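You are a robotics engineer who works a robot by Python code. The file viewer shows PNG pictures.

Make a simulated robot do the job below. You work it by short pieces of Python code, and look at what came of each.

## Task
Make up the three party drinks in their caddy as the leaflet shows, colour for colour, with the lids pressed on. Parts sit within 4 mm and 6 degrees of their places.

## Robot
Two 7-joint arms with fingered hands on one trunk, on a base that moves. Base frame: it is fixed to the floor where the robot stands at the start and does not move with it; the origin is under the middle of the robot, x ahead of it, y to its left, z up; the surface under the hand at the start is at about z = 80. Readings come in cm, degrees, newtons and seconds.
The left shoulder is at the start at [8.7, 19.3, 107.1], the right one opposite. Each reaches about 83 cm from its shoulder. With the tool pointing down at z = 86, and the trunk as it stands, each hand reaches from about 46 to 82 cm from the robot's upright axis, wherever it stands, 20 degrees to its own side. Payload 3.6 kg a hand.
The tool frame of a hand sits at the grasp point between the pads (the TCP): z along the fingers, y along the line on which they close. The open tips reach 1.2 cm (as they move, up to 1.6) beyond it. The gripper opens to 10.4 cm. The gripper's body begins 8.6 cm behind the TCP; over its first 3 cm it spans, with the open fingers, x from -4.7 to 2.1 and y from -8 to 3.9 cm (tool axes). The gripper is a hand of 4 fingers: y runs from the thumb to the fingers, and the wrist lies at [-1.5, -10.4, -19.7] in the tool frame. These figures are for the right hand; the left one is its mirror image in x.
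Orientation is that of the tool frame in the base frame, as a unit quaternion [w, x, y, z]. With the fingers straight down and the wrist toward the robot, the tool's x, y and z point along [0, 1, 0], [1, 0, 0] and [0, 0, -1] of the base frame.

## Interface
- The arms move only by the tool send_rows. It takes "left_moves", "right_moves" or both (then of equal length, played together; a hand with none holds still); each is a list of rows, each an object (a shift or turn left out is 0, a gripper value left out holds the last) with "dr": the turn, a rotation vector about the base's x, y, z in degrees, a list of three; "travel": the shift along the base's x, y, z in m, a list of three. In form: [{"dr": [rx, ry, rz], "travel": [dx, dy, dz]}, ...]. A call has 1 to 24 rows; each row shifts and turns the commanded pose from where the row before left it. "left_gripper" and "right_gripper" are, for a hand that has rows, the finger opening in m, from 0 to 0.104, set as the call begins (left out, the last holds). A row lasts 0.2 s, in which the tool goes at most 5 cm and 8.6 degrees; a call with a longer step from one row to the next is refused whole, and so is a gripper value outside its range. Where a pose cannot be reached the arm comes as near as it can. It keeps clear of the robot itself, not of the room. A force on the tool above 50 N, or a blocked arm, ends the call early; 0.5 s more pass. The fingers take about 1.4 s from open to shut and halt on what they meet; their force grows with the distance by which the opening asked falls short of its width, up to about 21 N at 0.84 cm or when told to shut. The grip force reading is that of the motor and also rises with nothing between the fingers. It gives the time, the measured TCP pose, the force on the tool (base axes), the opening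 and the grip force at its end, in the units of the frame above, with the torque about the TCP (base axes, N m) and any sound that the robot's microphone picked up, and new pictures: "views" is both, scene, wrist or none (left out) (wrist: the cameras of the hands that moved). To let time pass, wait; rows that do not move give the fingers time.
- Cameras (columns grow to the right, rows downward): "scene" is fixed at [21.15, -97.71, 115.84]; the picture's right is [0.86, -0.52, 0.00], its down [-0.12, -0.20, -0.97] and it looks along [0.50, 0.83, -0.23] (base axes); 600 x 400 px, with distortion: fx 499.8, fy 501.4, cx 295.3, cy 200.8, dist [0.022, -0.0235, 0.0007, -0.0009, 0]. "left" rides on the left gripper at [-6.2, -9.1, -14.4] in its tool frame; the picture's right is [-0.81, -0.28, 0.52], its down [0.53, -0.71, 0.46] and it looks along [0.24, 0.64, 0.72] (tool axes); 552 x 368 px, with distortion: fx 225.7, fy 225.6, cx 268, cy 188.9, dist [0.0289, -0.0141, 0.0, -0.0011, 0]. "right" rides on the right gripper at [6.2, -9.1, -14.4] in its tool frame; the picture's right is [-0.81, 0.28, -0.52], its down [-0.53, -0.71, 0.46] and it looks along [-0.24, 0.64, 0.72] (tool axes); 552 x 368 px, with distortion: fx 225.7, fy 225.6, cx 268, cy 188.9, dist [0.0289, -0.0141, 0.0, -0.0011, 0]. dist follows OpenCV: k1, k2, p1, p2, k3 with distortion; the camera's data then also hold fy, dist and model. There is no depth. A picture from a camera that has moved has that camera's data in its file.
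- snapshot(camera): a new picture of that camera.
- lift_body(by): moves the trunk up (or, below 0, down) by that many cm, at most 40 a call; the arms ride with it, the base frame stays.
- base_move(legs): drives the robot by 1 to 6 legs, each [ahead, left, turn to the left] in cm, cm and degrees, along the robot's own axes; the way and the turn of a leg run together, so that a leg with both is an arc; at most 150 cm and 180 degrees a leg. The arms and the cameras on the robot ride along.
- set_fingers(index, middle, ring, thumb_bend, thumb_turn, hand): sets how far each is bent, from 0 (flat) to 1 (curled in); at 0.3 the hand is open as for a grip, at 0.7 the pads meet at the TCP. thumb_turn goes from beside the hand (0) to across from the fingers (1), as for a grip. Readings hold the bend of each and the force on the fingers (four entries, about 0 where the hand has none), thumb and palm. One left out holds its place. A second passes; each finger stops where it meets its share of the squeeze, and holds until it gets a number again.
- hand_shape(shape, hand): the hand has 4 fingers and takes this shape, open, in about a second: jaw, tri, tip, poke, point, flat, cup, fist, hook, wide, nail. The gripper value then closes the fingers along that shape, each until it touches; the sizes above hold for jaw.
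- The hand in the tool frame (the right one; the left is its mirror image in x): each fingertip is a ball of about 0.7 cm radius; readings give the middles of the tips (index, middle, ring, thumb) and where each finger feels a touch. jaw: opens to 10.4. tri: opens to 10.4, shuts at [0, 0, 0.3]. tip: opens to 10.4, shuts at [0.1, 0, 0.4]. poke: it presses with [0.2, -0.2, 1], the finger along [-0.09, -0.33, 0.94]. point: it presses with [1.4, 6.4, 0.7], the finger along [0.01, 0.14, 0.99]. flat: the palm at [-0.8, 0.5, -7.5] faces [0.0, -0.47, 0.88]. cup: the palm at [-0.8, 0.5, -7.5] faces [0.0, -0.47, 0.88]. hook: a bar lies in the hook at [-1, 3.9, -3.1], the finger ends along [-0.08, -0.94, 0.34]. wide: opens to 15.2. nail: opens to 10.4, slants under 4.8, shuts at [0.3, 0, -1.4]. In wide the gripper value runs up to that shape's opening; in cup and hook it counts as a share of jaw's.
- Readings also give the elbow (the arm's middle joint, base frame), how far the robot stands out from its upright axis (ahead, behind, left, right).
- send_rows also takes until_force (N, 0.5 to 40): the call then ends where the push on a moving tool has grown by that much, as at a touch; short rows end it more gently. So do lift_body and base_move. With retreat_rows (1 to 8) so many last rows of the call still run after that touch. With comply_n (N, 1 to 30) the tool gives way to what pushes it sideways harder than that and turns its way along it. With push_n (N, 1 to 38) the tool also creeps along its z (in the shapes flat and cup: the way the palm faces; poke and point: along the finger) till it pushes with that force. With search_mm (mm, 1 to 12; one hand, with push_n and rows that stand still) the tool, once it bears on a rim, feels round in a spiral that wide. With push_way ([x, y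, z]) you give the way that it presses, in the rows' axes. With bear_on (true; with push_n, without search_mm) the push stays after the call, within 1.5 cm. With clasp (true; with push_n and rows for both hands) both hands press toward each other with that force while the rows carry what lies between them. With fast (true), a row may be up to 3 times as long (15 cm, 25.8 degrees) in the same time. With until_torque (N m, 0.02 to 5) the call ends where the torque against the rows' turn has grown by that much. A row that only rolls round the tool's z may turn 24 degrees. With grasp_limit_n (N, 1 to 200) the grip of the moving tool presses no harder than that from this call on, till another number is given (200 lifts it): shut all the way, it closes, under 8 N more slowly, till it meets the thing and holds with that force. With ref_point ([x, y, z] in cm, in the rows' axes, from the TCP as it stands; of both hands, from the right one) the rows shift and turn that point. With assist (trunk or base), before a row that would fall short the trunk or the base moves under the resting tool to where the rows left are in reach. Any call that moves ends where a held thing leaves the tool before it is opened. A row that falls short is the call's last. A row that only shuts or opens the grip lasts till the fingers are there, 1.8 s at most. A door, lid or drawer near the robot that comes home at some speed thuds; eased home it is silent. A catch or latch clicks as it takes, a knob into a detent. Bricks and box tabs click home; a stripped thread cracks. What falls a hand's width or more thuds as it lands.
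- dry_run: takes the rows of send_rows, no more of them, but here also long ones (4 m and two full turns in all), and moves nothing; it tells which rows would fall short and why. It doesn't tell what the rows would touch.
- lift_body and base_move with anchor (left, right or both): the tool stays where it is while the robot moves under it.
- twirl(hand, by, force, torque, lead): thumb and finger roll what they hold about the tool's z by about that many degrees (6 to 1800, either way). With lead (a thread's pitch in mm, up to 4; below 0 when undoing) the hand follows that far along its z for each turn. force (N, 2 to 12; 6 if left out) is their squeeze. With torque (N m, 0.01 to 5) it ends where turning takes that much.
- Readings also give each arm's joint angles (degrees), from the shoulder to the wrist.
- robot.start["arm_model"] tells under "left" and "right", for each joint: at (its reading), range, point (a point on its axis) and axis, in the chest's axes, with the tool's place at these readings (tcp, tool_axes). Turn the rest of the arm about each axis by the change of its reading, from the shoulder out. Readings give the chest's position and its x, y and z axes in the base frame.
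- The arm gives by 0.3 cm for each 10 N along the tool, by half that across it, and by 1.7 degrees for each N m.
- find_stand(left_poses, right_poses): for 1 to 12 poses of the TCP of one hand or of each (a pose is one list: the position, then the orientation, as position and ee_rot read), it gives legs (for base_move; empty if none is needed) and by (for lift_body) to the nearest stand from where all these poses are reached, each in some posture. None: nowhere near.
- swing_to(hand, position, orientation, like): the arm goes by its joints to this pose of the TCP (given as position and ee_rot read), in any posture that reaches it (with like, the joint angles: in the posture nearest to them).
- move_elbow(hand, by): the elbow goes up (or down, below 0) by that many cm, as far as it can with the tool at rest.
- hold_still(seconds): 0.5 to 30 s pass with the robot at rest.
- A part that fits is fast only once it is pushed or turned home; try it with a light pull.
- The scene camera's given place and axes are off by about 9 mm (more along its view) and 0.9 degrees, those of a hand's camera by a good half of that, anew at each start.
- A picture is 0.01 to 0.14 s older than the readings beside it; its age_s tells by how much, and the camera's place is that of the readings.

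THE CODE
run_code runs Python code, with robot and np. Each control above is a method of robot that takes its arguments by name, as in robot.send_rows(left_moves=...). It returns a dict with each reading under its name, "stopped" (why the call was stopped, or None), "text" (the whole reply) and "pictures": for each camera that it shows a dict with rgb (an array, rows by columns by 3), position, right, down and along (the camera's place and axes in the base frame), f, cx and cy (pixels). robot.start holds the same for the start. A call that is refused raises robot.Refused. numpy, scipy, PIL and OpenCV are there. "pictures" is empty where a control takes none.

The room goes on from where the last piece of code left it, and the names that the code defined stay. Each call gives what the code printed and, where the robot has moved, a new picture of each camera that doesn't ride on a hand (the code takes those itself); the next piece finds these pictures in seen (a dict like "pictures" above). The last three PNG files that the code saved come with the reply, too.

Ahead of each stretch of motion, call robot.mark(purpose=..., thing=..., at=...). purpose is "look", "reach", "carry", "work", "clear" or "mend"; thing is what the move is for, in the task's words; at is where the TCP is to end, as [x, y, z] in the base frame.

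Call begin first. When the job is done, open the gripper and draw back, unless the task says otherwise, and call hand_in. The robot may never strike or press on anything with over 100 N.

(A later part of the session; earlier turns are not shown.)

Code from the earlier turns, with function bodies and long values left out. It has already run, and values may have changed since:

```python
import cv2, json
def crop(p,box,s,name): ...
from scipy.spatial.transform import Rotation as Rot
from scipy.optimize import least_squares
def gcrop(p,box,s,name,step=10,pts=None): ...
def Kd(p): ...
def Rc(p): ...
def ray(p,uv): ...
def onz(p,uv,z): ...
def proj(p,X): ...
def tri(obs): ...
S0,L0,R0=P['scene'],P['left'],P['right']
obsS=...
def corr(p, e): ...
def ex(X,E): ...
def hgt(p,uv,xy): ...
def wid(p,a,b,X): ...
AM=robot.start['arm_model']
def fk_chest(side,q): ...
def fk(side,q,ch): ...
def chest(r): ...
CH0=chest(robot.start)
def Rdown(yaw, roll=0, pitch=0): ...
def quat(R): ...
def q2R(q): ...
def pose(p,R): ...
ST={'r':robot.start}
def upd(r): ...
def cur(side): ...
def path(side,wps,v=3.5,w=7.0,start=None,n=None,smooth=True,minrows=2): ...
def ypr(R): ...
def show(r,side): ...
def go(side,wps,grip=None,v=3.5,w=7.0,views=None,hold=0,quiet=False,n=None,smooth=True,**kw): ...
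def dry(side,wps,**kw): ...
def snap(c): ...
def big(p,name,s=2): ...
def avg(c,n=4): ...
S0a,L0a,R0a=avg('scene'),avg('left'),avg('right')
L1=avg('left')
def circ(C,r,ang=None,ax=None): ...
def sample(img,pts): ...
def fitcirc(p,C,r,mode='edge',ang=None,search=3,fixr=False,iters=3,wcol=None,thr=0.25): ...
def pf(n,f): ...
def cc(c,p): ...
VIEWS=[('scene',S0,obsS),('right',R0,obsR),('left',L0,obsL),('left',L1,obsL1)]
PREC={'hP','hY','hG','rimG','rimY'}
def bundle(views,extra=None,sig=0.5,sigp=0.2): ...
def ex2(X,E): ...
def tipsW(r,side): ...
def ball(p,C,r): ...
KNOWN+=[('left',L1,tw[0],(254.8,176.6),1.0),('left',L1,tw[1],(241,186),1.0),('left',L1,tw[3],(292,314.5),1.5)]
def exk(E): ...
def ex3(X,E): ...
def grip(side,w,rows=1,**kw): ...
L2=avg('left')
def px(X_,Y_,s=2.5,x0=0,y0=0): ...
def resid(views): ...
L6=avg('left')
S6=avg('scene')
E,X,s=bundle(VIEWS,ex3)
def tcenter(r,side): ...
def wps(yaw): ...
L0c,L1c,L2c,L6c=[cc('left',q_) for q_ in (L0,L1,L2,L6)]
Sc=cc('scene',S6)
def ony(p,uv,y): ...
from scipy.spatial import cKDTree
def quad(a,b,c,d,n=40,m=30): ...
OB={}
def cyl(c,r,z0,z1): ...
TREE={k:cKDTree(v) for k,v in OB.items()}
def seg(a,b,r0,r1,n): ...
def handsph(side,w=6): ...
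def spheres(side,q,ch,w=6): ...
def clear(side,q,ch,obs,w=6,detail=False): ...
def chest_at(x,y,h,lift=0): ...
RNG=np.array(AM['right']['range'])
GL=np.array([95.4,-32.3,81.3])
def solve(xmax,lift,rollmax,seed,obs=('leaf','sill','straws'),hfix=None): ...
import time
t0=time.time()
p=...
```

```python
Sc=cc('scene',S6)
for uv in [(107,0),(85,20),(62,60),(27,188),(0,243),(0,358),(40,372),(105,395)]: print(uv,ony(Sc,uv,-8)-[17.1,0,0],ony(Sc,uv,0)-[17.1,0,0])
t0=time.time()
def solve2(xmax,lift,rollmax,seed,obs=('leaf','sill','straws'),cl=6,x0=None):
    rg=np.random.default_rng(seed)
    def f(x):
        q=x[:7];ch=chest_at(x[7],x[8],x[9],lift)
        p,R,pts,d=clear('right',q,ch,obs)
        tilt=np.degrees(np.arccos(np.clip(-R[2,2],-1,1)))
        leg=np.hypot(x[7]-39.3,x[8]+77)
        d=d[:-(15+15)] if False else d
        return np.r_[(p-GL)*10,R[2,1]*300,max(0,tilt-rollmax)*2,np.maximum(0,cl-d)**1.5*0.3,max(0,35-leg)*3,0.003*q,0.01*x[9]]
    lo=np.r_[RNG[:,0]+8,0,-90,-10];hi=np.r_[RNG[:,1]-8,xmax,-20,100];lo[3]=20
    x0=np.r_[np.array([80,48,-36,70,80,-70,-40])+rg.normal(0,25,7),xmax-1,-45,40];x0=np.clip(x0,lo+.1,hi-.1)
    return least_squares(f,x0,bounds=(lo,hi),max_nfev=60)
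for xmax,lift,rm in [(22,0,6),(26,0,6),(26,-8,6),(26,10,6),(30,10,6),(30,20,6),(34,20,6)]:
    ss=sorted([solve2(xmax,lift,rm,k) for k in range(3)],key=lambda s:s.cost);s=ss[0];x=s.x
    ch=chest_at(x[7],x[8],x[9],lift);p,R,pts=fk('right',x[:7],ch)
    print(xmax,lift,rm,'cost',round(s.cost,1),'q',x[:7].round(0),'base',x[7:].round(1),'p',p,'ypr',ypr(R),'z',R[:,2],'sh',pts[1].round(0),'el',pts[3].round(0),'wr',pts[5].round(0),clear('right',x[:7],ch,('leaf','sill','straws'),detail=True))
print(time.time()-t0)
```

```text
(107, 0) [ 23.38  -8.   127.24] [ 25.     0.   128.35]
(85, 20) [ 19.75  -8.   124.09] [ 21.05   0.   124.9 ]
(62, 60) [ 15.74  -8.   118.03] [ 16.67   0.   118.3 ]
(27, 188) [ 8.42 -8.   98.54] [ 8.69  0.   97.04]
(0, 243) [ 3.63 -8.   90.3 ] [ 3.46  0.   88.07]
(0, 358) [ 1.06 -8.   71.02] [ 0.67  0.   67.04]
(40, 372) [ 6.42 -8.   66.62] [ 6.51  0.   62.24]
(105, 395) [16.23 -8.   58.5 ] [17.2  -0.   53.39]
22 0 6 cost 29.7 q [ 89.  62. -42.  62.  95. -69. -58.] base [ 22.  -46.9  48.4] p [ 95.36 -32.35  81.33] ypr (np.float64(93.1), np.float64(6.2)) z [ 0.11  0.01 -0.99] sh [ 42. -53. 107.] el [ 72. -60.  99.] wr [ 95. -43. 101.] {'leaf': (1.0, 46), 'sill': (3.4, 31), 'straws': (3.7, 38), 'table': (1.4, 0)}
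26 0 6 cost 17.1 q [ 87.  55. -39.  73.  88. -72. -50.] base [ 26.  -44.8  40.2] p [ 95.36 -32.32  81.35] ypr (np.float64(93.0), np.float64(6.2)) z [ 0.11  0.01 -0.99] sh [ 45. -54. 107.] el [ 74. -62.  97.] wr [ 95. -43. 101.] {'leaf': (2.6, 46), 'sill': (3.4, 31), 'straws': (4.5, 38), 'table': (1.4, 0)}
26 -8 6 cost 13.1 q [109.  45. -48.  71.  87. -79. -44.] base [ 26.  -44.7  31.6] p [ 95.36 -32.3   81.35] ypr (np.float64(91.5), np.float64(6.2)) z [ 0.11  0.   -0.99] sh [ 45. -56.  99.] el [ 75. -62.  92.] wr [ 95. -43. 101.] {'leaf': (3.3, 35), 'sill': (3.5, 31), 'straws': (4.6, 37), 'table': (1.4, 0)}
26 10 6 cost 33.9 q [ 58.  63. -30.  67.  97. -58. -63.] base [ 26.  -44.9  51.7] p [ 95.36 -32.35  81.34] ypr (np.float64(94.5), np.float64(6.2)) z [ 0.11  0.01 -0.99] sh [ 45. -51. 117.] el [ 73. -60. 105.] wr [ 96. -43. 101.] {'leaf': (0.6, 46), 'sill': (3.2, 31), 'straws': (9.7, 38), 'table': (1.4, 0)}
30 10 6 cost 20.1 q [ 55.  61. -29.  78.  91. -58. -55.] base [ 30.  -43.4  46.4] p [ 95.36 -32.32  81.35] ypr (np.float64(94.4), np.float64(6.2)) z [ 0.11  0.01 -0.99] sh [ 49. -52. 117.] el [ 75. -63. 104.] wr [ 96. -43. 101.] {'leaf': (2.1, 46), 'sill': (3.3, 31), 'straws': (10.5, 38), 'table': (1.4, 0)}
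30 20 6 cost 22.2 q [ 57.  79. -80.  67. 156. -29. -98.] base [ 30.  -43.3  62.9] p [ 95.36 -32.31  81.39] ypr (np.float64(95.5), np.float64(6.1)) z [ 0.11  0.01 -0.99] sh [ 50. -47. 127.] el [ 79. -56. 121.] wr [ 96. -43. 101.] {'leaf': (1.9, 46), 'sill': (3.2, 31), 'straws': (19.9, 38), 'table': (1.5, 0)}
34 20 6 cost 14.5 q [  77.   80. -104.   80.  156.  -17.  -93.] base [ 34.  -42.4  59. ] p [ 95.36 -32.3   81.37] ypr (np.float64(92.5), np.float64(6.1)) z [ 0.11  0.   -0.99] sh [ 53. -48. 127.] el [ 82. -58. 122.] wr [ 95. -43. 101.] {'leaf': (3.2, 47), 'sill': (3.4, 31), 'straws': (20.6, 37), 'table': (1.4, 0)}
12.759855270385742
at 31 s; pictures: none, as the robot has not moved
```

```python
def jac(side,q,ch):
    p,R,_=fk(side,q,ch);J=np.zeros((6,7))
    for i in range(7):
        d=np.array(q,float);d[i]+=0.01;p2,R2,_=fk(side,d,ch)
        J[:3,i]=(p2-p)/0.01;J[3:,i]=np.degrees(cv2.Rodrigues(R2@R.T)[0].ravel())/0.01*0.3
    return p,R,J
def track(side,q,ch,poses,it=4):
    q=np.array(q,float);out=[]
    for P_,R_ in poses:
        for k in range(it):
            p,R,J=jac(side,q,ch);e=np.r_[P_-p,np.degrees(cv2.Rodrigues(R_@R.T)[0].ravel())*0.3]
            W=np.ones(7);W[(q<RNG[:,0]+1)|(q>RNG[:,1]-1)]=0.05
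            Jw=J*W;dq=W*(Jw.T@np.linalg.solve(Jw@Jw.T+1e-4*np.eye(6),e));q=np.clip(q+np.clip(dq,-10,10),RNG[:,0],RNG[:,1])
        out.append(q.copy())
    return out
def test(q0,q1,ch):
    p0,R0_,_=fk('left',q0,ch);p1,R1,pts1=fk('left',q1,ch)
    _,ps=path('left',[(p1,R1)],start=(p0,R0_),v=1.5);q=track('left',q0,ch,ps)[-1];print(q.round(0),np.round(q1),fk('left',q,ch)[2][3],pts1[3])
test([131.9,22.7,-62.5,119.2,72,-115.2,85.8],[127.7,33,-73.6,73.3,69,-75.9,29.7],CH0)
test([120.8,35.7,-74.3,77.9,65,-70.7,32.1],[132.3,-3.3,-81,75,67.1,-76.1,50.7],CH0)
test([126.6,7.7,-83.1,35.3,72.3,-61.2,22],[138.8,14.3,-81.5,124.4,72.9,-81.7,75.7],CH0)
def sim(side,q0,ch,wps,obs,w=6,v=3,every=2):
    p0,R0_,_=fk(side,q0,ch);_,ps=path(side,wps,start=(p0,R0_),v=v);qs=track(side,q0,ch,ps)
    for i,(q,(P_,R_)) in enumerate(zip(qs,ps)):
        if i%every==0 or i==len(qs)-1:
            p,R,pts=fk(side,q,ch);print(i,p.round(0),'err',round(float(np.linalg.norm(p-P_)),1),q.round(0),'el',pts[3].round(0),clear(side,q,ch,obs,w,True))
    return qs[-1]
Sc=cc('scene',S0a);f=fitcirc(Sc,onz(Sc,(537.5,240),92.84),1.85,'dark');pf('pink rim',f);print(onz(Sc,(529,324.5),80.1))
PB=np.array([84.2,-57.4,91.95])
ch=chest_at(18,-14,0);qR=ST['r']['right_joint angles']
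q=sim('right',qR,ch,[(PB+[-3,-1,8],Rdown(15)),(PB,Rdown(15))],('leaf','straws'))
q=sim('right',q,ch,[(PB+[0,0,3],None),(PB+[-10,0,8],None),([64,-48,103],Rdown(25)),([62,-20,109],Rdown(40)),([56,-3,109],Rdown(50)),([54.4,-2.6,93],None)],('leaf','straws','caddyb'))
```

```text
[ 102.    1.   -3.   73.    8. -104.   -4.] [128.  33. -74.  73.  69. -76.  30.] [38.64 19.51 97.81] [ 36.25  33.89 109.41]
[129.  -4. -76.  75.  63. -80.  49.] [132.  -3. -81.  75.  67. -76.  51.] [ 39.43  14.25 110.09] [ 39.27  14.57 111.71]
[136.  14. -79. 124.  72. -84.  75.] [139.  14. -82. 124.  73. -82.  76.] [ 38.84  23.95 113.9 ] [ 38.5   24.16 115.11]
pink rim [ 84.78 -56.62  92.84] r 2.078 uv [536.48 238.84] res 0.21 20
[ 84.58 -56.97  80.1 ]
0 [ 58. -57. 111.] err 0.0 [  44.   92.   38.  106.   94. -100.   18.] el [ 28. -64. 110.] {'leaf': (21.0, 0), 'straws': (15.5, 21), 'table': (20.3, 15)}
2 [ 64. -58. 111.] err 0.0 [ 35. 101.  33.  98. 100. -85.  12.] el [ 29. -64. 115.] {'leaf': (16.7, 0), 'straws': (16.2, 37), 'table': (20.3, 15)}
4 [ 70. -58. 109.] err 0.0 [ 20. 111.  33.  86. 109. -71.   2.] el [ 32. -62. 119.] {'leaf': (11.9, 0), 'straws': (16.0, 38), 'table': (20.3, 15)}
6 [ 75. -58. 106.] err 0.0 [  5. 118.  36.  76. 117. -62.  -7.] el [ 36. -60. 120.] {'leaf': (8.9, 2), 'straws': (14.9, 39), 'table': (20.3, 15)}
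8 [ 79. -58. 103.] err 0.0 [ -7. 122.  40.  66. 124. -58. -17.] el [ 41. -59. 119.] {'leaf': (7.9, 3), 'straws': (13.2, 40), 'table': (20.3, 15)}
10 [ 82. -58.  99.] err 0.0 [-18. 126.  44.  58. 130. -55. -25.] el [ 44. -57. 117.] {'leaf': (8.2, 6), 'straws': (11.0, 40), 'table': (18.9, 0)}
12 [ 84. -58.  93.] err 0.0 [-27. 128.  45.  56. 132. -49. -27.] el [ 46. -57. 115.] {'leaf': (7.9, 35), 'straws': (9.1, 40), 'table': (13.4, 0)}
13 [ 84. -57.  92.] err 0.0 [-29. 128.  45.  56. 133. -47. -27.] el [ 46. -57. 115.] {'leaf': (7.1, 35), 'straws': (8.7, 40), 'table': (12.0, 0)}
0 [ 84. -57.  92.] err 0.0 [-29. 128.  45.  56. 133. -47. -27.] el [ 46. -57. 115.] {'leaf': (7.1, 35), 'straws': (8.7, 40), 'caddyb': (25.6, 38), 'table': (12.0, 0)}
2 [ 84. -57.  96.] err 0.0 [-24. 129.  45.  55. 132. -52. -26.] el [ 46. -56. 116.] {'leaf': (7.5, 28), 'straws': (9.6, 40), 'caddyb': (25.7, 37), 'table': (15.9, 0)}
4 [ 78. -57.  99.] err 0.0 [ -8. 119.  38.  72. 123. -53. -17.] el [ 40. -60. 118.] {'leaf': (6.9, 5), 'straws': (13.1, 40), 'caddyb': (25.7, 37), 'table': (18.7, 0)}
6 [ 72. -57. 101.] err 0.0 [  8. 110.  33.  86. 114. -59. -11.] el [ 34. -62. 116.] {'leaf': (7.2, 3), 'straws': (15.0, 39), 'caddyb': (25.7, 37), 'table': (20.3, 15)}
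8 [ 67. -53. 102.] err 0.0 [ 21. 100.  31. 101. 106. -68.  -4.] el [ 31. -64. 113.] {'leaf': (8.0, 0), 'straws': (15.5, 35), 'caddyb': (25.7, 37), 'table': (20.3, 15)}
10 [ 64. -48. 103.] err 0.0 [ 26.  98.  33. 111. 106. -72.   3.] el [ 30. -64. 112.] {'leaf': (10.0, 8), 'straws': (11.6, 22), 'caddyb': (25.7, 37), 'table': (20.3, 15)}
12 [ 63. -43. 104.] err 0.0 [ 24. 104.  34. 116. 110. -68.   7.] el [ 31. -63. 116.] {'leaf': (11.6, 8), 'straws': (10.6, 21), 'caddyb': (23.0, 0), 'table': (20.3, 15)}
14 [ 63. -38. 106.] err 0.0 [ 21. 113.  38. 119. 115. -62.  12.] el [ 32. -61. 120.] {'leaf': (13.1, 8), 'straws': (10.9, 21), 'caddyb': (18.9, 0), 'table': (20.3, 15)}
16 [ 63. -32. 107.] err 0.0 [ 18. 123.  43. 120. 119. -56.  16.] el [ 34. -58. 124.] {'leaf': (14.5, 8), 'straws': (11.5, 21), 'caddyb': (15.9, 0), 'table': (20.3, 15)}
18 [ 63. -25. 109.] err 0.0 [ 15. 133.  48. 119. 123. -52.  20.] el [ 36. -55. 128.] {'leaf': (15.7, 8), 'straws': (13.5, 21), 'caddyb': (14.0, 21), 'table': (20.3, 15)}
20 [ 62. -20. 109.] err 0.0 [ 13. 142.  52. 117. 125. -48.  24.] el [ 38. -51. 130.] {'leaf': (16.8, 8), 'straws': (16.1, 38), 'caddyb': (12.6, 21), 'table': (20.3, 15)}
22 [ 60. -13. 109.] err 0.0 [ -1. 147.  72. 116. 115. -54.  37.] el [ 43. -48. 129.] {'leaf': (18.8, 8), 'straws': (15.0, 38), 'caddyb': (12.5, 21), 'table': (20.3, 15)}
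24 [ 60. -10. 110.] err 4.7 [-22. 147.  97. 115. 100. -71.  54.] el [ 50. -48. 123.] {'leaf': (19.7, 8), 'straws': (11.4, 39), 'caddyb': (13.2, 21), 'table': (20.3, 15)}
26 [ 59. -10. 110.] err 8.2 [-22. 147.  97. 116. 100. -71.  54.] el [ 50. -48. 123.] {'leaf': (19.8, 8), 'straws': (11.4, 39), 'caddyb': (13.0, 21), 'table': (20.3, 15)}
28 [ 57. -10. 108.] err 8.0 [-22. 147.  97. 121. 100. -71.  56.] el [ 50. -48. 123.] {'leaf': (21.0, 8), 'straws': (11.4, 39), 'caddyb': (11.3, 21), 'table': (20.3, 15)}
30 [ 53. -11. 105.] err 10.0 [-22. 147.  97. 130. 100. -71.  64.] el [ 50. -48. 123.] {'leaf': (23.2, 8), 'straws': (11.4, 39), 'caddyb': (7.8, 8), 'table': (20.3, 15)}
32 [ 57.  -9. 107.] err 15.4 [-22. 147.  97. 137.  75. -71.  78.] el [ 50. -48. 123.] {'leaf': (21.5, 8), 'straws': (11.4, 39), 'caddyb': (9.2, 21), 'table': (20.3, 15)}
at 31 s; pictures: none, as the robot has not moved
```

```python
def ik(side,ch,P_,R_,q0,elz=None,wq=0.01):
    def f(q):
        p,R,pts=fk(side,q,ch)
        r=[(p-P_)*10,np.degrees(cv2.Rodrigues(R_@R.T)[0].ravel())*5,wq*(q-np.array(q0))]
        if elz is not None: r.append([(pts[3][2]-elz)*1.0])
        return np.concatenate(r)
    s=least_squares(f,np.clip(q0,RNG[:,0]+.5,RNG[:,1]-.5),bounds=(RNG[:,0],RNG[:,1]));return s.x
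def simj(side,q0,q1,ch,obs,w=6,n=8):
    for t in np.linspace(0,1,n+1):
        q=(1-t)*np.array(q0)+t*np.array(q1);p,R,pts=fk(side,q,ch);print(round(t,2),p.round(0),ypr(R),'el',pts[3].round(0),clear(side,q,ch,obs,w,True))
PB=np.array([84.5,-57.0,91.95]);OB['pinkb']=np.r_[cyl(PB,2.8,80,88),cyl(PB,2,88,93)];TREE['pinkb']=cKDTree(OB['pinkb'])
ch=chest_at(18,-14,0)
q1=ik('right',ch,PB+[-2,-0.5,7],Rdown(15),[120,55,-85,60,80,-60,0],elz=114);print(q1.round(0))
simj('right',qR,q1,ch,('leaf','straws','pinkb'))
q=sim('right',q1,ch,[(PB,Rdown(15))],('leaf','straws'))
q=sim('right',q,ch,[(PB+[0,0,3],None),(PB+[-10,0,8],None),([65,-46,100],Rdown(20)),([64.5,-25,100],Rdown(30)),([64,-8,99.5],Rdown(40)),([58,-2,98.5],Rdown(45)),([54.4,-2.6,97],None),([54.4,-2.6,93],None)],('leaf','straws','caddyb'),every=3)
```

```text
[ 149.   57. -109.   57.  111.  -63.  -18.]
0.0 [ 58. -57. 111.] (np.float64(0.0), np.float64(0.2)) el [ 28. -64. 110.] {'leaf': (21.0, 0), 'straws': (15.5, 21), 'pinkb': (26.5, 8), 'table': (20.3, 15)}
0.12 [ 61. -58. 108.] (np.float64(2.5), np.float64(8.2)) el [ 29. -64. 108.] {'leaf': (17.9, 0), 'straws': (15.4, 39), 'pinkb': (22.3, 8), 'table': (20.2, 21)}
0.25 [ 64. -58. 104.] (np.float64(5.7), np.float64(15.1)) el [ 31. -64. 106.] {'leaf': (14.0, 0), 'straws': (14.4, 39), 'pinkb': (17.6, 8), 'table': (18.3, 21)}
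0.38 [ 67. -56. 101.] (np.float64(9.3), np.float64(19.9)) el [ 34. -64. 105.] {'leaf': (9.5, 0), 'straws': (13.0, 40), 'pinkb': (12.9, 8), 'table': (17.1, 21)}
0.5 [ 71. -54.  99.] (np.float64(12.8), np.float64(22.0)) el [ 37. -63. 104.] {'leaf': (5.2, 0), 'straws': (11.3, 40), 'pinkb': (8.8, 8), 'table': (17.0, 21)}
0.62 [ 74. -53.  97.] (np.float64(15.6), np.float64(21.1)) el [ 39. -62. 105.] {'leaf': (2.8, 0), 'straws': (9.7, 40), 'pinkb': (5.8, 8), 'table': (16.7, 0)}
0.75 [ 78. -52.  96.] (np.float64(17.2), np.float64(17.1)) el [ 42. -61. 107.] {'leaf': (3.7, 5), 'straws': (8.7, 40), 'pinkb': (3.8, 8), 'table': (15.9, 0)}
0.88 [ 80. -54.  96.] (np.float64(17.1), np.float64(9.9)) el [ 44. -59. 110.] {'leaf': (4.8, 7), 'straws': (8.5, 40), 'pinkb': (2.6, 8), 'table': (16.5, 0)}
1.0 [ 82. -57.  99.] (np.float64(15.0), np.float64(0.0)) el [ 44. -58. 114.] {'leaf': (7.6, 7), 'straws': (9.3, 40), 'pinkb': (4.9, 0), 'table': (19.0, 0)}
0 [ 82. -57.  99.] err 0.0 [ 149.   57. -109.   57.  111.  -63.  -18.] el [ 44. -58. 114.] {'leaf': (7.6, 7), 'straws': (9.3, 40), 'table': (19.0, 0)}
2 [ 84. -57.  95.] err 0.0 [ 144.   57. -109.   57.  112.  -59.  -19.] el [ 45. -58. 113.] {'leaf': (7.4, 28), 'straws': (8.4, 40), 'table': (15.5, 0)}
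4 [ 84. -57.  92.] err 0.0 [ 140.   56. -109.   55.  113.  -54.  -21.] el [ 46. -57. 111.] {'leaf': (6.6, 35), 'straws': (7.5, 40), 'table': (12.0, 0)}
0 [ 84. -57.  92.] err 0.0 [ 140.   56. -109.   55.  113.  -54.  -21.] el [ 46. -57. 111.] {'leaf': (6.6, 35), 'straws': (7.5, 40), 'caddyb': (25.5, 38), 'table': (12.0, 0)}
3 [ 82. -57.  98.] err 0.0 [ 149.   60. -110.   62.  110.  -61.  -16.] el [ 44. -59. 114.] {'leaf': (6.8, 7), 'straws': (9.6, 40), 'caddyb': (25.7, 37), 'table': (17.8, 0)}
6 [ 73. -57. 100.] err 0.0 [ 161.   77. -111.   87.  101.  -68.   -6.] el [ 35. -63. 112.] {'leaf': (6.6, 3), 'straws': (13.7, 40), 'caddyb': (25.7, 37), 'table': (20.0, 0)}
9 [ 66. -49. 100.] err 0.0 [ 166.   85. -110.  112.   96.  -72.    9.] el [ 31. -64. 110.] {'leaf': (6.9, 8), 'straws': (12.3, 25), 'caddyb': (25.7, 37), 'table': (20.1, 0)}
12 [ 65. -41. 100.] err 0.0 [ 166.   79. -109.  122.   95.  -69.   22.] el [ 34. -63. 112.] {'leaf': (8.3, 8), 'straws': (10.4, 25), 'caddyb': (20.7, 0), 'table': (20.1, 0)}
15 [ 65. -32. 100.] err 0.0 [ 164.   66. -109.  126.   93.  -64.   35.] el [ 39. -61. 116.] {'leaf': (9.0, 8), 'straws': (10.1, 25), 'caddyb': (13.2, 21), 'table': (20.1, 0)}
18 [ 64. -23. 100.] err 0.0 [ 162.   51. -107.  126.   90.  -60.   47.] el [ 44. -56. 120.] {'leaf': (9.8, 8), 'straws': (11.7, 40), 'caddyb': (6.3, 21), 'table': (20.1, 0)}
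21 [ 64. -13. 100.] err 0.0 [ 160.   34. -105.  120.   89.  -57.   54.] el [ 49. -48. 122.] {'leaf': (10.5, 8), 'straws': (11.4, 39), 'caddyb': (5.1, 21), 'table': (19.8, 0)}
24 [63. -5. 99.] err 0.0 [ 158.   20. -102.  114.   88.  -55.   59.] el [ 52. -42. 123.] {'leaf': (12.4, 8), 'straws': (11.2, 39), 'caddyb': (4.2, 21), 'table': (19.3, 0)}
27 [54. -3. 97.] err 0.0 [ 161.   15. -100.  126.   82.  -55.   76.] el [ 52. -39. 125.] {'leaf': (19.0, 8), 'straws': (11.6, 39), 'caddyb': (3.7, 21), 'table': (17.2, 0)}
29 [54. -3. 93.] err 0.0 [ 157.   13. -105.  128.   72.  -54.   82.] el [ 53. -38. 123.] {'leaf': (17.0, 8), 'straws': (10.7, 39), 'caddyb': (3.0, 23), 'table': (13.1, 0)}
at 31 s; pictures: none, as the robot has not moved
```

```python
robot.mark(purpose='clear',thing='yellow bottle',at=[64,32,104])
r=grip('left',5.8)
p,R=cur('left')
r=go('left',[(p+[0,0,4],None),(p+[1,6,8],Rdown(-32)),([64,32,104],Rdown(0))],v=4)
robot.mark(purpose='reach',thing='pink bottle',at=list(PB))
r=upd(robot.base_move(legs=[[0.8,-14,0]]));show(r,'right')
r=upd(robot.hand_shape(shape='tri',hand='right'))
carry=[(PB+[0,0,3],None),(PB+[-10,0,8],None),([65,-46,100],Rdown(20)),([64.5,-25,100],Rdown(30)),([64,-8,99.5],Rdown(40)),([58,-2,98.5],Rdown(45)),([54.4,-2.6,97],None),([54.4,-2.6,93],None)]
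dry('right',[(PB+[-2,-0.5,7],Rdown(15)),(PB,None)]+carry)
R1=avg('right');big(R1,'a.png',2.5);S9=avg('scene')
```

```text
t 32.6 stopped None | pos [55.2, -10.86, 93.04] yaw,tilt (np.float64(-37.7), np.float64(0.4)) F [-0.1, -0.4, 0.4] T [0.01, 0.01, -0.06] w 5.8 gf 0.0
   q [134.7, 14.3, -85.7, 126.7, 66.1, -80.9, 78.0] elbow [56.22, 24.08, 112.72] ff [0.1, 0.1, 0.0, 0.1, 0.1, 0.0] chest [24.24, -0.09, 107.88] base [17.23, -0.22, -0.1]
   tips [[-0.76, 3.46, 0.42], [0.77, 3.62, 0.38], [2.52, -0.71, -5.58], [-0.03, -3.68, 0.27]]
   left_mean force [0.02, -0.31, -0.31]
   right_mean force [-0.22, 0.17, 0.02]
   left joints allow a turn about the tool's z of [220.0, -130.0]
t 36.0 stopped None | pos [63.83, 32.23, 103.84] yaw,tilt (np.float64(-0.3), np.float64(0.1)) F [-0.1, 0.6, 0.5] T [-0.02, 0.01, 0.0] w 5.79 gf 0.0
   q [136.5, 79.6, -69.0, 119.2, 84.7, -88.7, 38.6] elbow [33.65, 49.72, 109.58] ff [0.1, 0.0, 0.0, 0.0, 0.0, 0.0] chest [24.09, 0.13, 107.99] base [17.23, -0.22, -0.1]
   tips [[-0.76, 3.46, 0.42], [0.77, 3.62, 0.38], [2.57, -0.73, -5.45], [-0.03, -3.68, 0.27]]
   left joints allow a turn about the tool's z of [140.0, -70.0]
t 38.2 stopped None | pos [58.24, -56.94, 110.87] yaw,tilt (np.float64(0.1), np.float64(0.0)) F [-0.1, 0.1, -0.1] T [0.04, 0.02, 0.02] w 10.37 gf 0.1
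   q [43.9, 91.4, 37.9, 106.7, 94.2, -99.6, 17.9] elbow [28.56, -64.4, 109.64] ff [0.1, 0.1, 0.1, 0.1, 0.1, 0.0] chest [24.99, -14.09, 107.9] base [17.93, -13.9, 0.3]
   tips [[0.62, 5.73, 0.3], [-1.07, 5.88, 0.4], [-2.83, 5.95, 0.06], [-0.09, -5.87, 0.21]]
24 right hand would fall short: row 20, 21, 22, 23, 24 (row 20: joint 2 at its end (1 is at the shoulder); short by 2.9 cm and 2.0 degrees; another posture of the arm reaches the last pose; with assist the robot looks for a place from which the rows are in reach)
right fingertips at the last pose, as now bent (base frame): [[57.9, 2.1, 92.6], [59.2, 1.0, 92.5], [55.7, -4.8, 98.2], [50.2, -6.8, 92.7]]
at 39 s; pictures: scene, a.png
```

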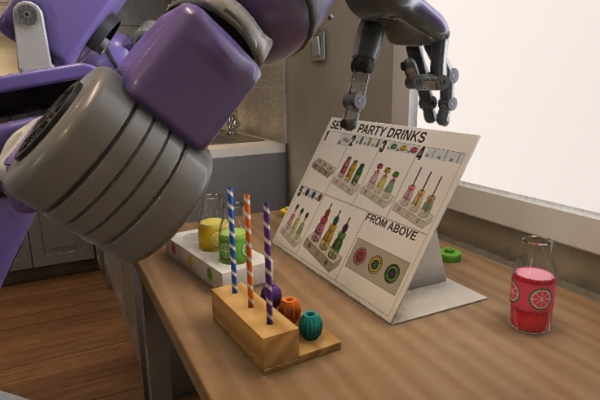

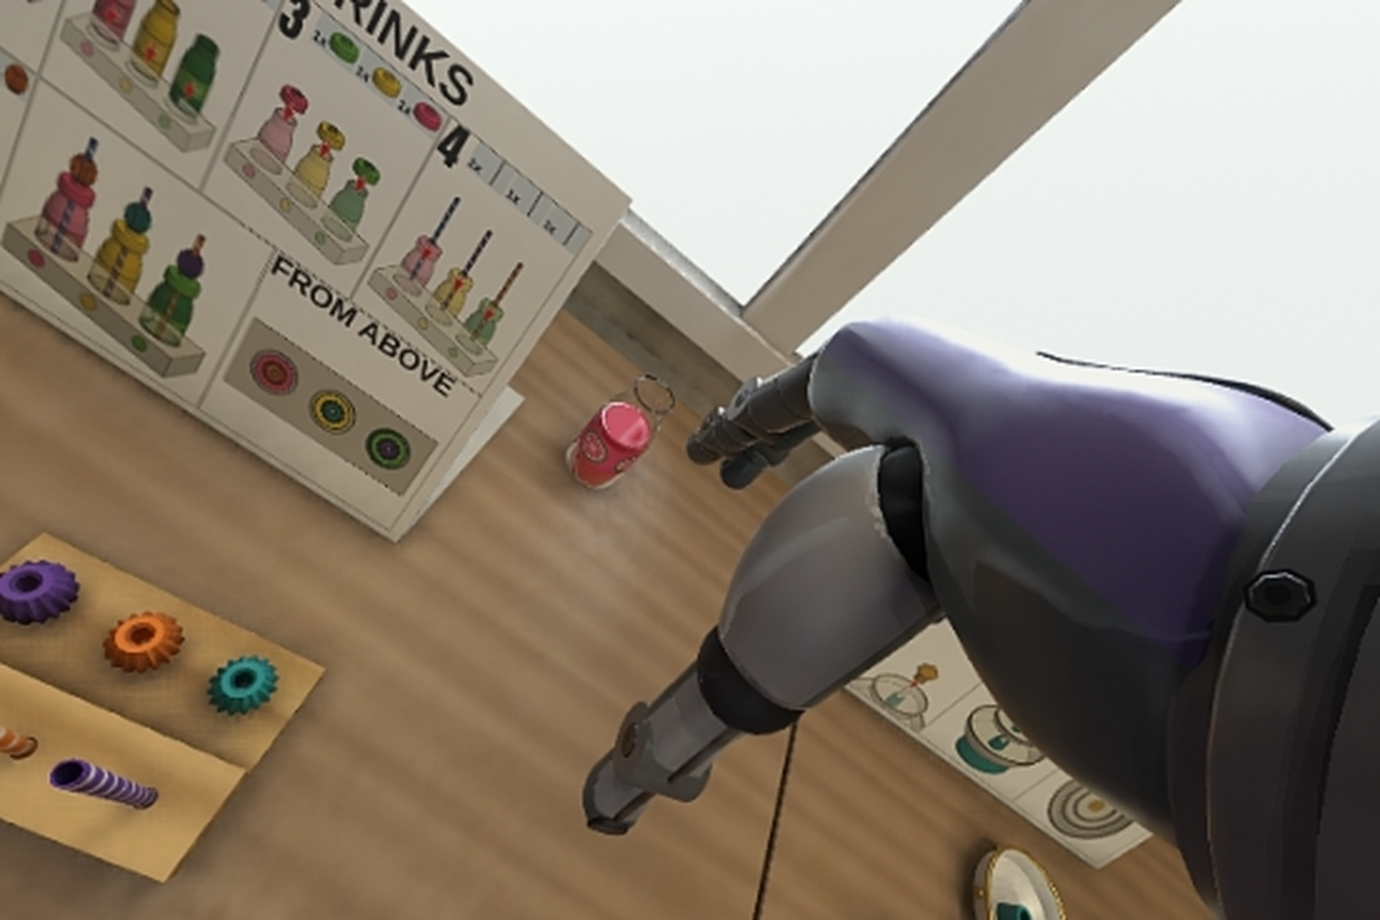

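```python
R1c=cc('right',R1)
f=fitcirc(R1c,onz(R1c,px(654,395),92.84),1.83,'dark');pf('rimP',f)
obsR1=dict(rimP=tuple(f['uv']),bP=px(28,583),bO=px(143,636),bT=px(243,681),stP=px(69,773),kBR=px(246,771),kFR=px(163,882),lBR=px(396,542),lTR=px(633,201))
for n in obsR1:
    if n in X: print(n,proj(R1c,X[n])[0]-obsR1[n])
obsS['rimP']=(537.4,239.8)
VIEWS.append(('right',R1,obsR1));PREC.add('rimP')
twR=tipsW(ST['r'],'right')
KNOWN+=[('right',R1,twR[0],px(707,446),1.2),('right',R1,twR[1],px(738,470),1.2),('right',R1,twR[3],px(612,800),1.8)]
def ex4(X,E): return ex3(X,E)+[(X['rimG'][2]-X['rimP'][2])/0.03]
E,X,s=bundle(VIEWS,ex4);CAL=E;print(E,np.sqrt(np.mean(s.fun**2)));resid(VIEWS);print(np.array(exk(E))[-6:])
for n in ['hP','hY','hG','rimP','lidP','lidY','bP','bO','bT','stB','stO','stP']: print(n,X[n])
gcrop(R1,(0,0,240,170),5,'a.png',step=1000)
R1c=cc('right',R1);gcrop(R1,(220,140,340,345),5,'b.png',pts=np.concatenate([ball(R1c,t,0.7) for t in twR]))
PB=X['rimP']-[0,0,0.88]
ch=chest(ST['r']);qR=ST['r']['right_joint angles']
PRE=PB+[-4,-2,10.5]
q1=ik('right',ch,PRE,Rdown(15),[120,55,-85,60,80,-60,0],elz=112);print(q1.round(0))
simj('right',qR,q1,ch,('leaf','straws','pinkb'),w=10)
```

```text
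rimP [ 84.37 -57.09  92.84] r 1.833 uv [261.27 157.25] res 0.11 57
bP [ 0.54 -0.16]
bO [-0.84 -0.79]
bT [ 0.09 -1.42]
stP [0.14 0.05]
kBR [ 0.17 -0.11]
kFR [ 1.24 -1.44]
lBR [0.92 0.78]
lTR [ 0.02 -0.08]
{'scene': array([ 0.63,  0.46,  1.76, -0.44, -0.47,  0.74]), 'left': array([0.18, 0.04, 0.14, 0.06, 0.3 , 0.18]), 'right': array([-0.27, -0.04,  0.05,  0.23, -0.02, -0.42])} 0.5826676428704887
  view 4 left lidP [-2.38  0.1 ]
[-1.1   1.38  0.1   1.23  1.88 -2.42]
hP [54.41 -2.66 83.99]
hY [ 55.02 -10.82  84.  ]
hG [ 55.66 -19.    84.  ]
rimP [ 84.35 -57.1   92.84]
lidP [79.94  2.29 82.12]
lidY [85.06 12.99 82.17]
bP [ 54.8  -34.19  84.61]
bO [ 54.81 -39.78  84.63]
bT [ 54.89 -45.11  84.62]
stB [ 48.83 -34.28 100.53]
stO [ 48.82 -39.73 100.6 ]
stP [ 48.82 -45.2  100.59]
[140.  60. -84.  58.  97. -76. -17.]
0.0 [ 58. -57. 111.] (np.float64(0.0), np.float64(0.0)) el [ 29. -65. 110.] {'leaf': (19.1, 0), 'straws': (14.7, 21), 'pinkb': (24.7, 0), 'table': (20.2, 15)}
0.12 [ 60. -59. 108.] (np.float64(1.0), np.float64(6.3)) el [ 29. -65. 108.] {'leaf': (17.4, 0), 'straws': (15.4, 39), 'pinkb': (21.6, 8), 'table': (20.2, 21)}
0.25 [ 63. -60. 106.] (np.float64(2.9), np.float64(11.5)) el [ 31. -64. 106.] {'leaf': (15.1, 0), 'straws': (14.6, 39), 'pinkb': (18.0, 8), 'table': (18.4, 21)}
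0.38 [ 66. -59. 103.] (np.float64(5.5), np.float64(15.1)) el [ 33. -64. 105.] {'leaf': (12.3, 0), 'straws': (13.5, 40), 'pinkb': (14.1, 8), 'table': (17.3, 21)}
0.5 [ 69. -59. 101.] (np.float64(8.4), np.float64(16.7)) el [ 36. -63. 104.] {'leaf': (9.4, 0), 'straws': (11.9, 40), 'pinkb': (10.2, 8), 'table': (17.0, 21)}
0.62 [ 73. -58. 100.] (np.float64(11.3), np.float64(16.0)) el [ 38. -62. 105.] {'leaf': (7.4, 0), 'straws': (10.4, 40), 'pinkb': (7.1, 8), 'table': (17.6, 21)}
0.75 [ 76. -57. 100.] (np.float64(13.7), np.float64(12.9)) el [ 41. -61. 107.] {'leaf': (6.8, 0), 'straws': (9.2, 40), 'pinkb': (5.6, 8), 'table': (19.1, 21)}
0.88 [ 78. -57. 100.] (np.float64(15.1), np.float64(7.5)) el [ 43. -60. 109.] {'leaf': (7.2, 5), 'straws': (8.7, 40), 'pinkb': (6.4, 8), 'table': (20.2, 15)}
1.0 [ 80. -59. 102.] (np.float64(15.0), np.float64(0.0)) el [ 44. -59. 112.] {'leaf': (8.7, 5), 'straws': (8.9, 40), 'pinkb': (8.4, 8), 'table': (20.2, 15)}
at 39 s; pictures: a.png, b.png
```

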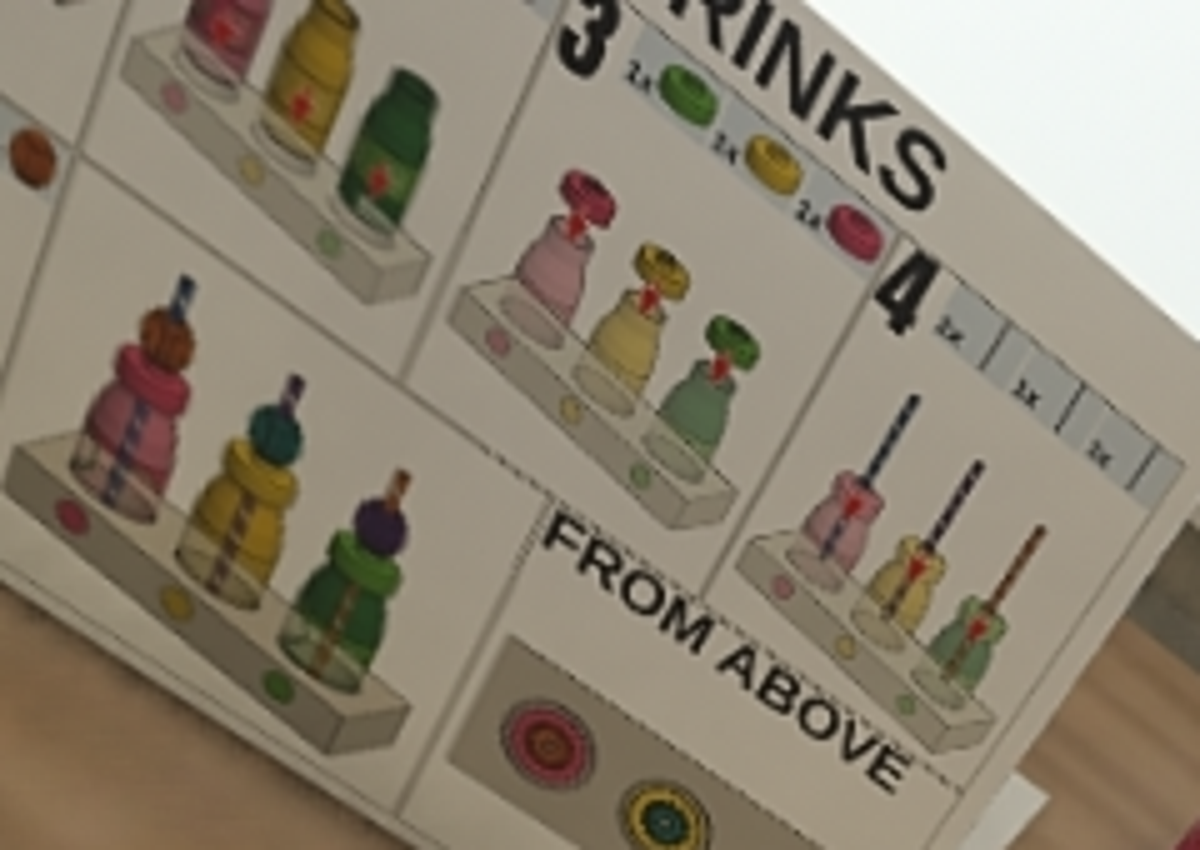

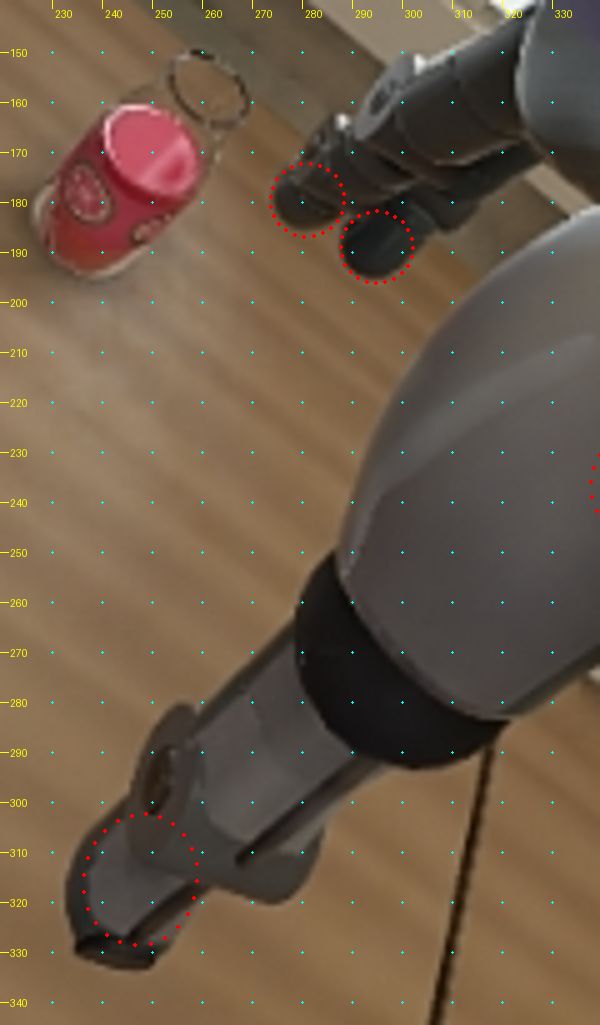

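```python
KNOWN[-1]=KNOWN[-1][:4]+(3.5,)
robot.mark(purpose='reach',thing='pink bottle',at=list(PB))
r=upd(robot.swing_to(hand='right',position=[float(v) for v in PRE],orientation=quat(Rdown(15)),like=[float(v) for v in q1]));show(r,'right')
R2=avg('right');R2c=cc('right',R2)
f=fitcirc(R2c,X['rimP'],1.83,'dark');pf('rimP',f);big(R2,'a.png',2.5)
dry('right',[(PB+[-0.2,-0.1,4],Rdown(15)),(PB,None)]+carry)
```

```text
t 42.7 stopped None | pos [80.37, -59.26, 102.48] yaw,tilt (np.float64(15.1), np.float64(0.2)) F [-0.5, 0.5, 0.1] T [-0.03, 0.01, 0.0] w 10.21 gf 0.1
   q [135.9, 59.9, -76.8, 57.2, 93.5, -77.5, -17.5] elbow [44.18, -58.63, 111.35] ff [0.0, 0.0, 0.0, 0.0, 0.0, 0.0] chest [24.92, -14.01, 108.3] base [17.93, -13.93, 0.3]
   tips [[0.81, 5.81, 0.36], [-0.9, 5.87, 0.4], [-2.5, -0.71, -5.51], [0.0, -6.11, 0.13]]
rimP [ 84.26 -57.22  92.84] r 1.826 uv [234.12 225.47] res 0.1 71
24 every row is in reach
right fingertips at the last pose, as now bent (base frame): [[57.9, 2.2, 92.7], [59.2, 1.1, 92.6], [55.6, -4.7, 98.5], [50.1, -6.7, 92.8]]
at 43 s; pictures: scene, a.png
```

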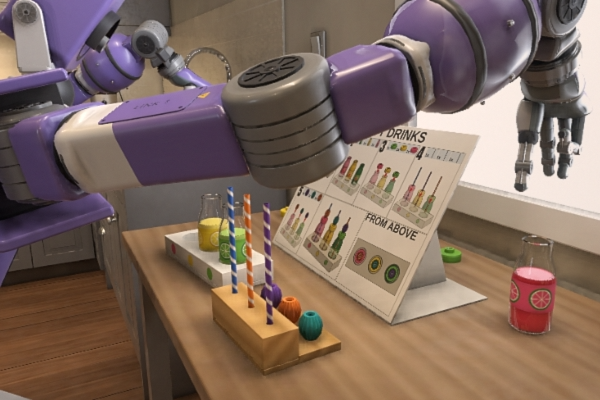

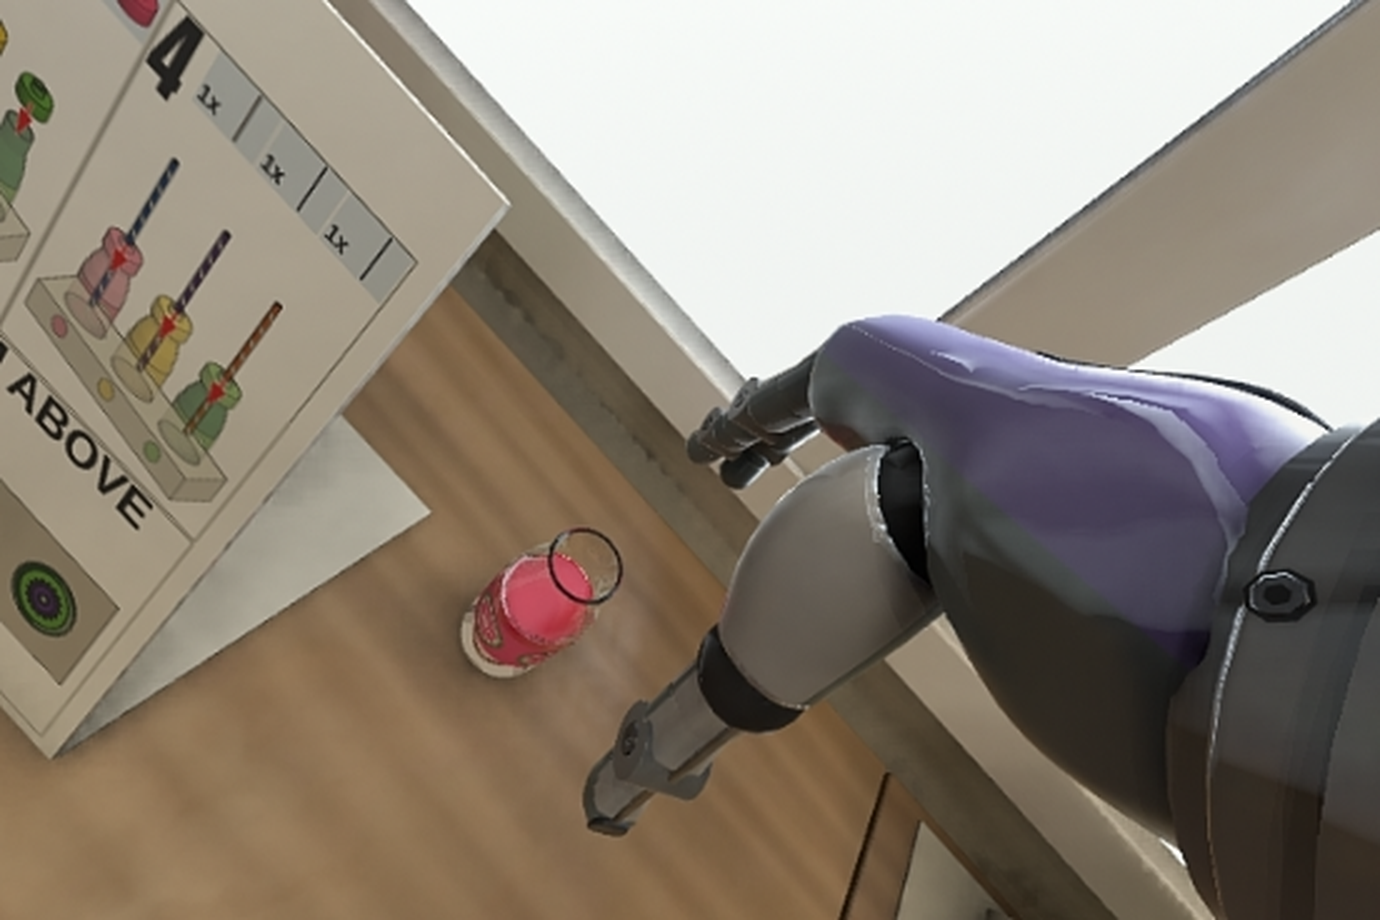

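```python
obsR2=dict(rimP=tuple(f['uv']),lTR=px(511,206),lBR=px(52,759),fBR=px(431,513))
obsR1['fBR']=px(525,399);obsS['fBR']=(487.2,297.3)
VIEWS.append(('right',R2,obsR2))
E,X,s=bundle(VIEWS,ex4);CAL=E;print(E,np.sqrt(np.mean(s.fun**2)));resid(VIEWS);print(X['rimP'])
Rg=Rdown(15);g=np.array([84.28,-57.2,91.95])-Rg@np.array([-0.05,-0.1,0])
r=go('right',[(g+[-0.3,-0.15,4.2],Rg),(g,Rg)],grip=6.5,v=2)
R3=avg('right');f=fitcirc(cc('right',R3),X['rimP'],1.83,'dark');pf('rim',f)
p,R=cur('right');d=R.T@(f['C']-p);print('rim in tool',d)
if np.hypot(d[0],d[1]+0.1)<0.3:
    r=grip('right',0,grasp_limit_n=16);print(tcenter(r,'right'))
```

```text
{'scene': array([ 0.57,  0.46,  1.66, -0.45, -0.43,  0.77]), 'left': array([0.19, 0.04, 0.14, 0.08, 0.32, 0.21]), 'right': array([-0.34, -0.03, -0.  ,  0.21,  0.09, -0.42])} 0.5643092126607555
  view 4 left lidP [-2.33  0.14]
[ 84.28 -57.19  92.83]
t 44.5 stopped None | pos [84.38, -57.02, 91.82] yaw,tilt (np.float64(15.1), np.float64(0.2)) F [0.3, 0.2, -0.1] T [-0.03, 0.0, 0.02] w 6.5 gf 0.1
   q [122.1, 56.3, -75.5, 55.6, 92.9, -64.4, -18.0] elbow [46.52, -57.73, 106.72] ff [0.1, 0.0, 0.0, 0.0, 0.0, 0.0] chest [24.91, -14.01, 108.3] base [17.93, -13.93, 0.3]
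   tips [[0.94, 3.98, 0.35], [-0.88, 3.87, 0.41], [-2.5, -0.71, -5.51], [0.04, -4.01, 0.32]]
   right joints allow a turn about the tool's z of [110.0, -20.0]
rim [ 84.36 -57.41  92.83] r 1.85 uv [281.12 231.93] res 0.11 51
rim in tool [-0.37 -0.12 -1.01]
at 44 s; pictures: scene
```

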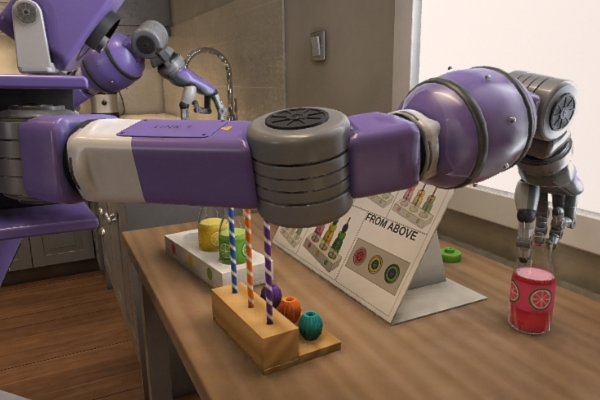

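```python
S10=avg('scene');twR=tipsW(ST['r'],'right');Sc=cc('scene',S10);R3c=cc('right',R3)
gcrop(S10,(500,200,580,290),11,'a.png',pts=np.concatenate([ball(Sc,t,0.7) for t in twR]+[proj(Sc,circ(X['rimP'],1.85))]))
gcrop(R3,(200,160,340,320),6,'b.png',pts=np.concatenate([ball(R3c,t,0.7) for t in twR]+[f['e']]))
big(R3,'c.png',2.5)
```

```text
at 44 s; pictures: a.png, b.png, c.png
```

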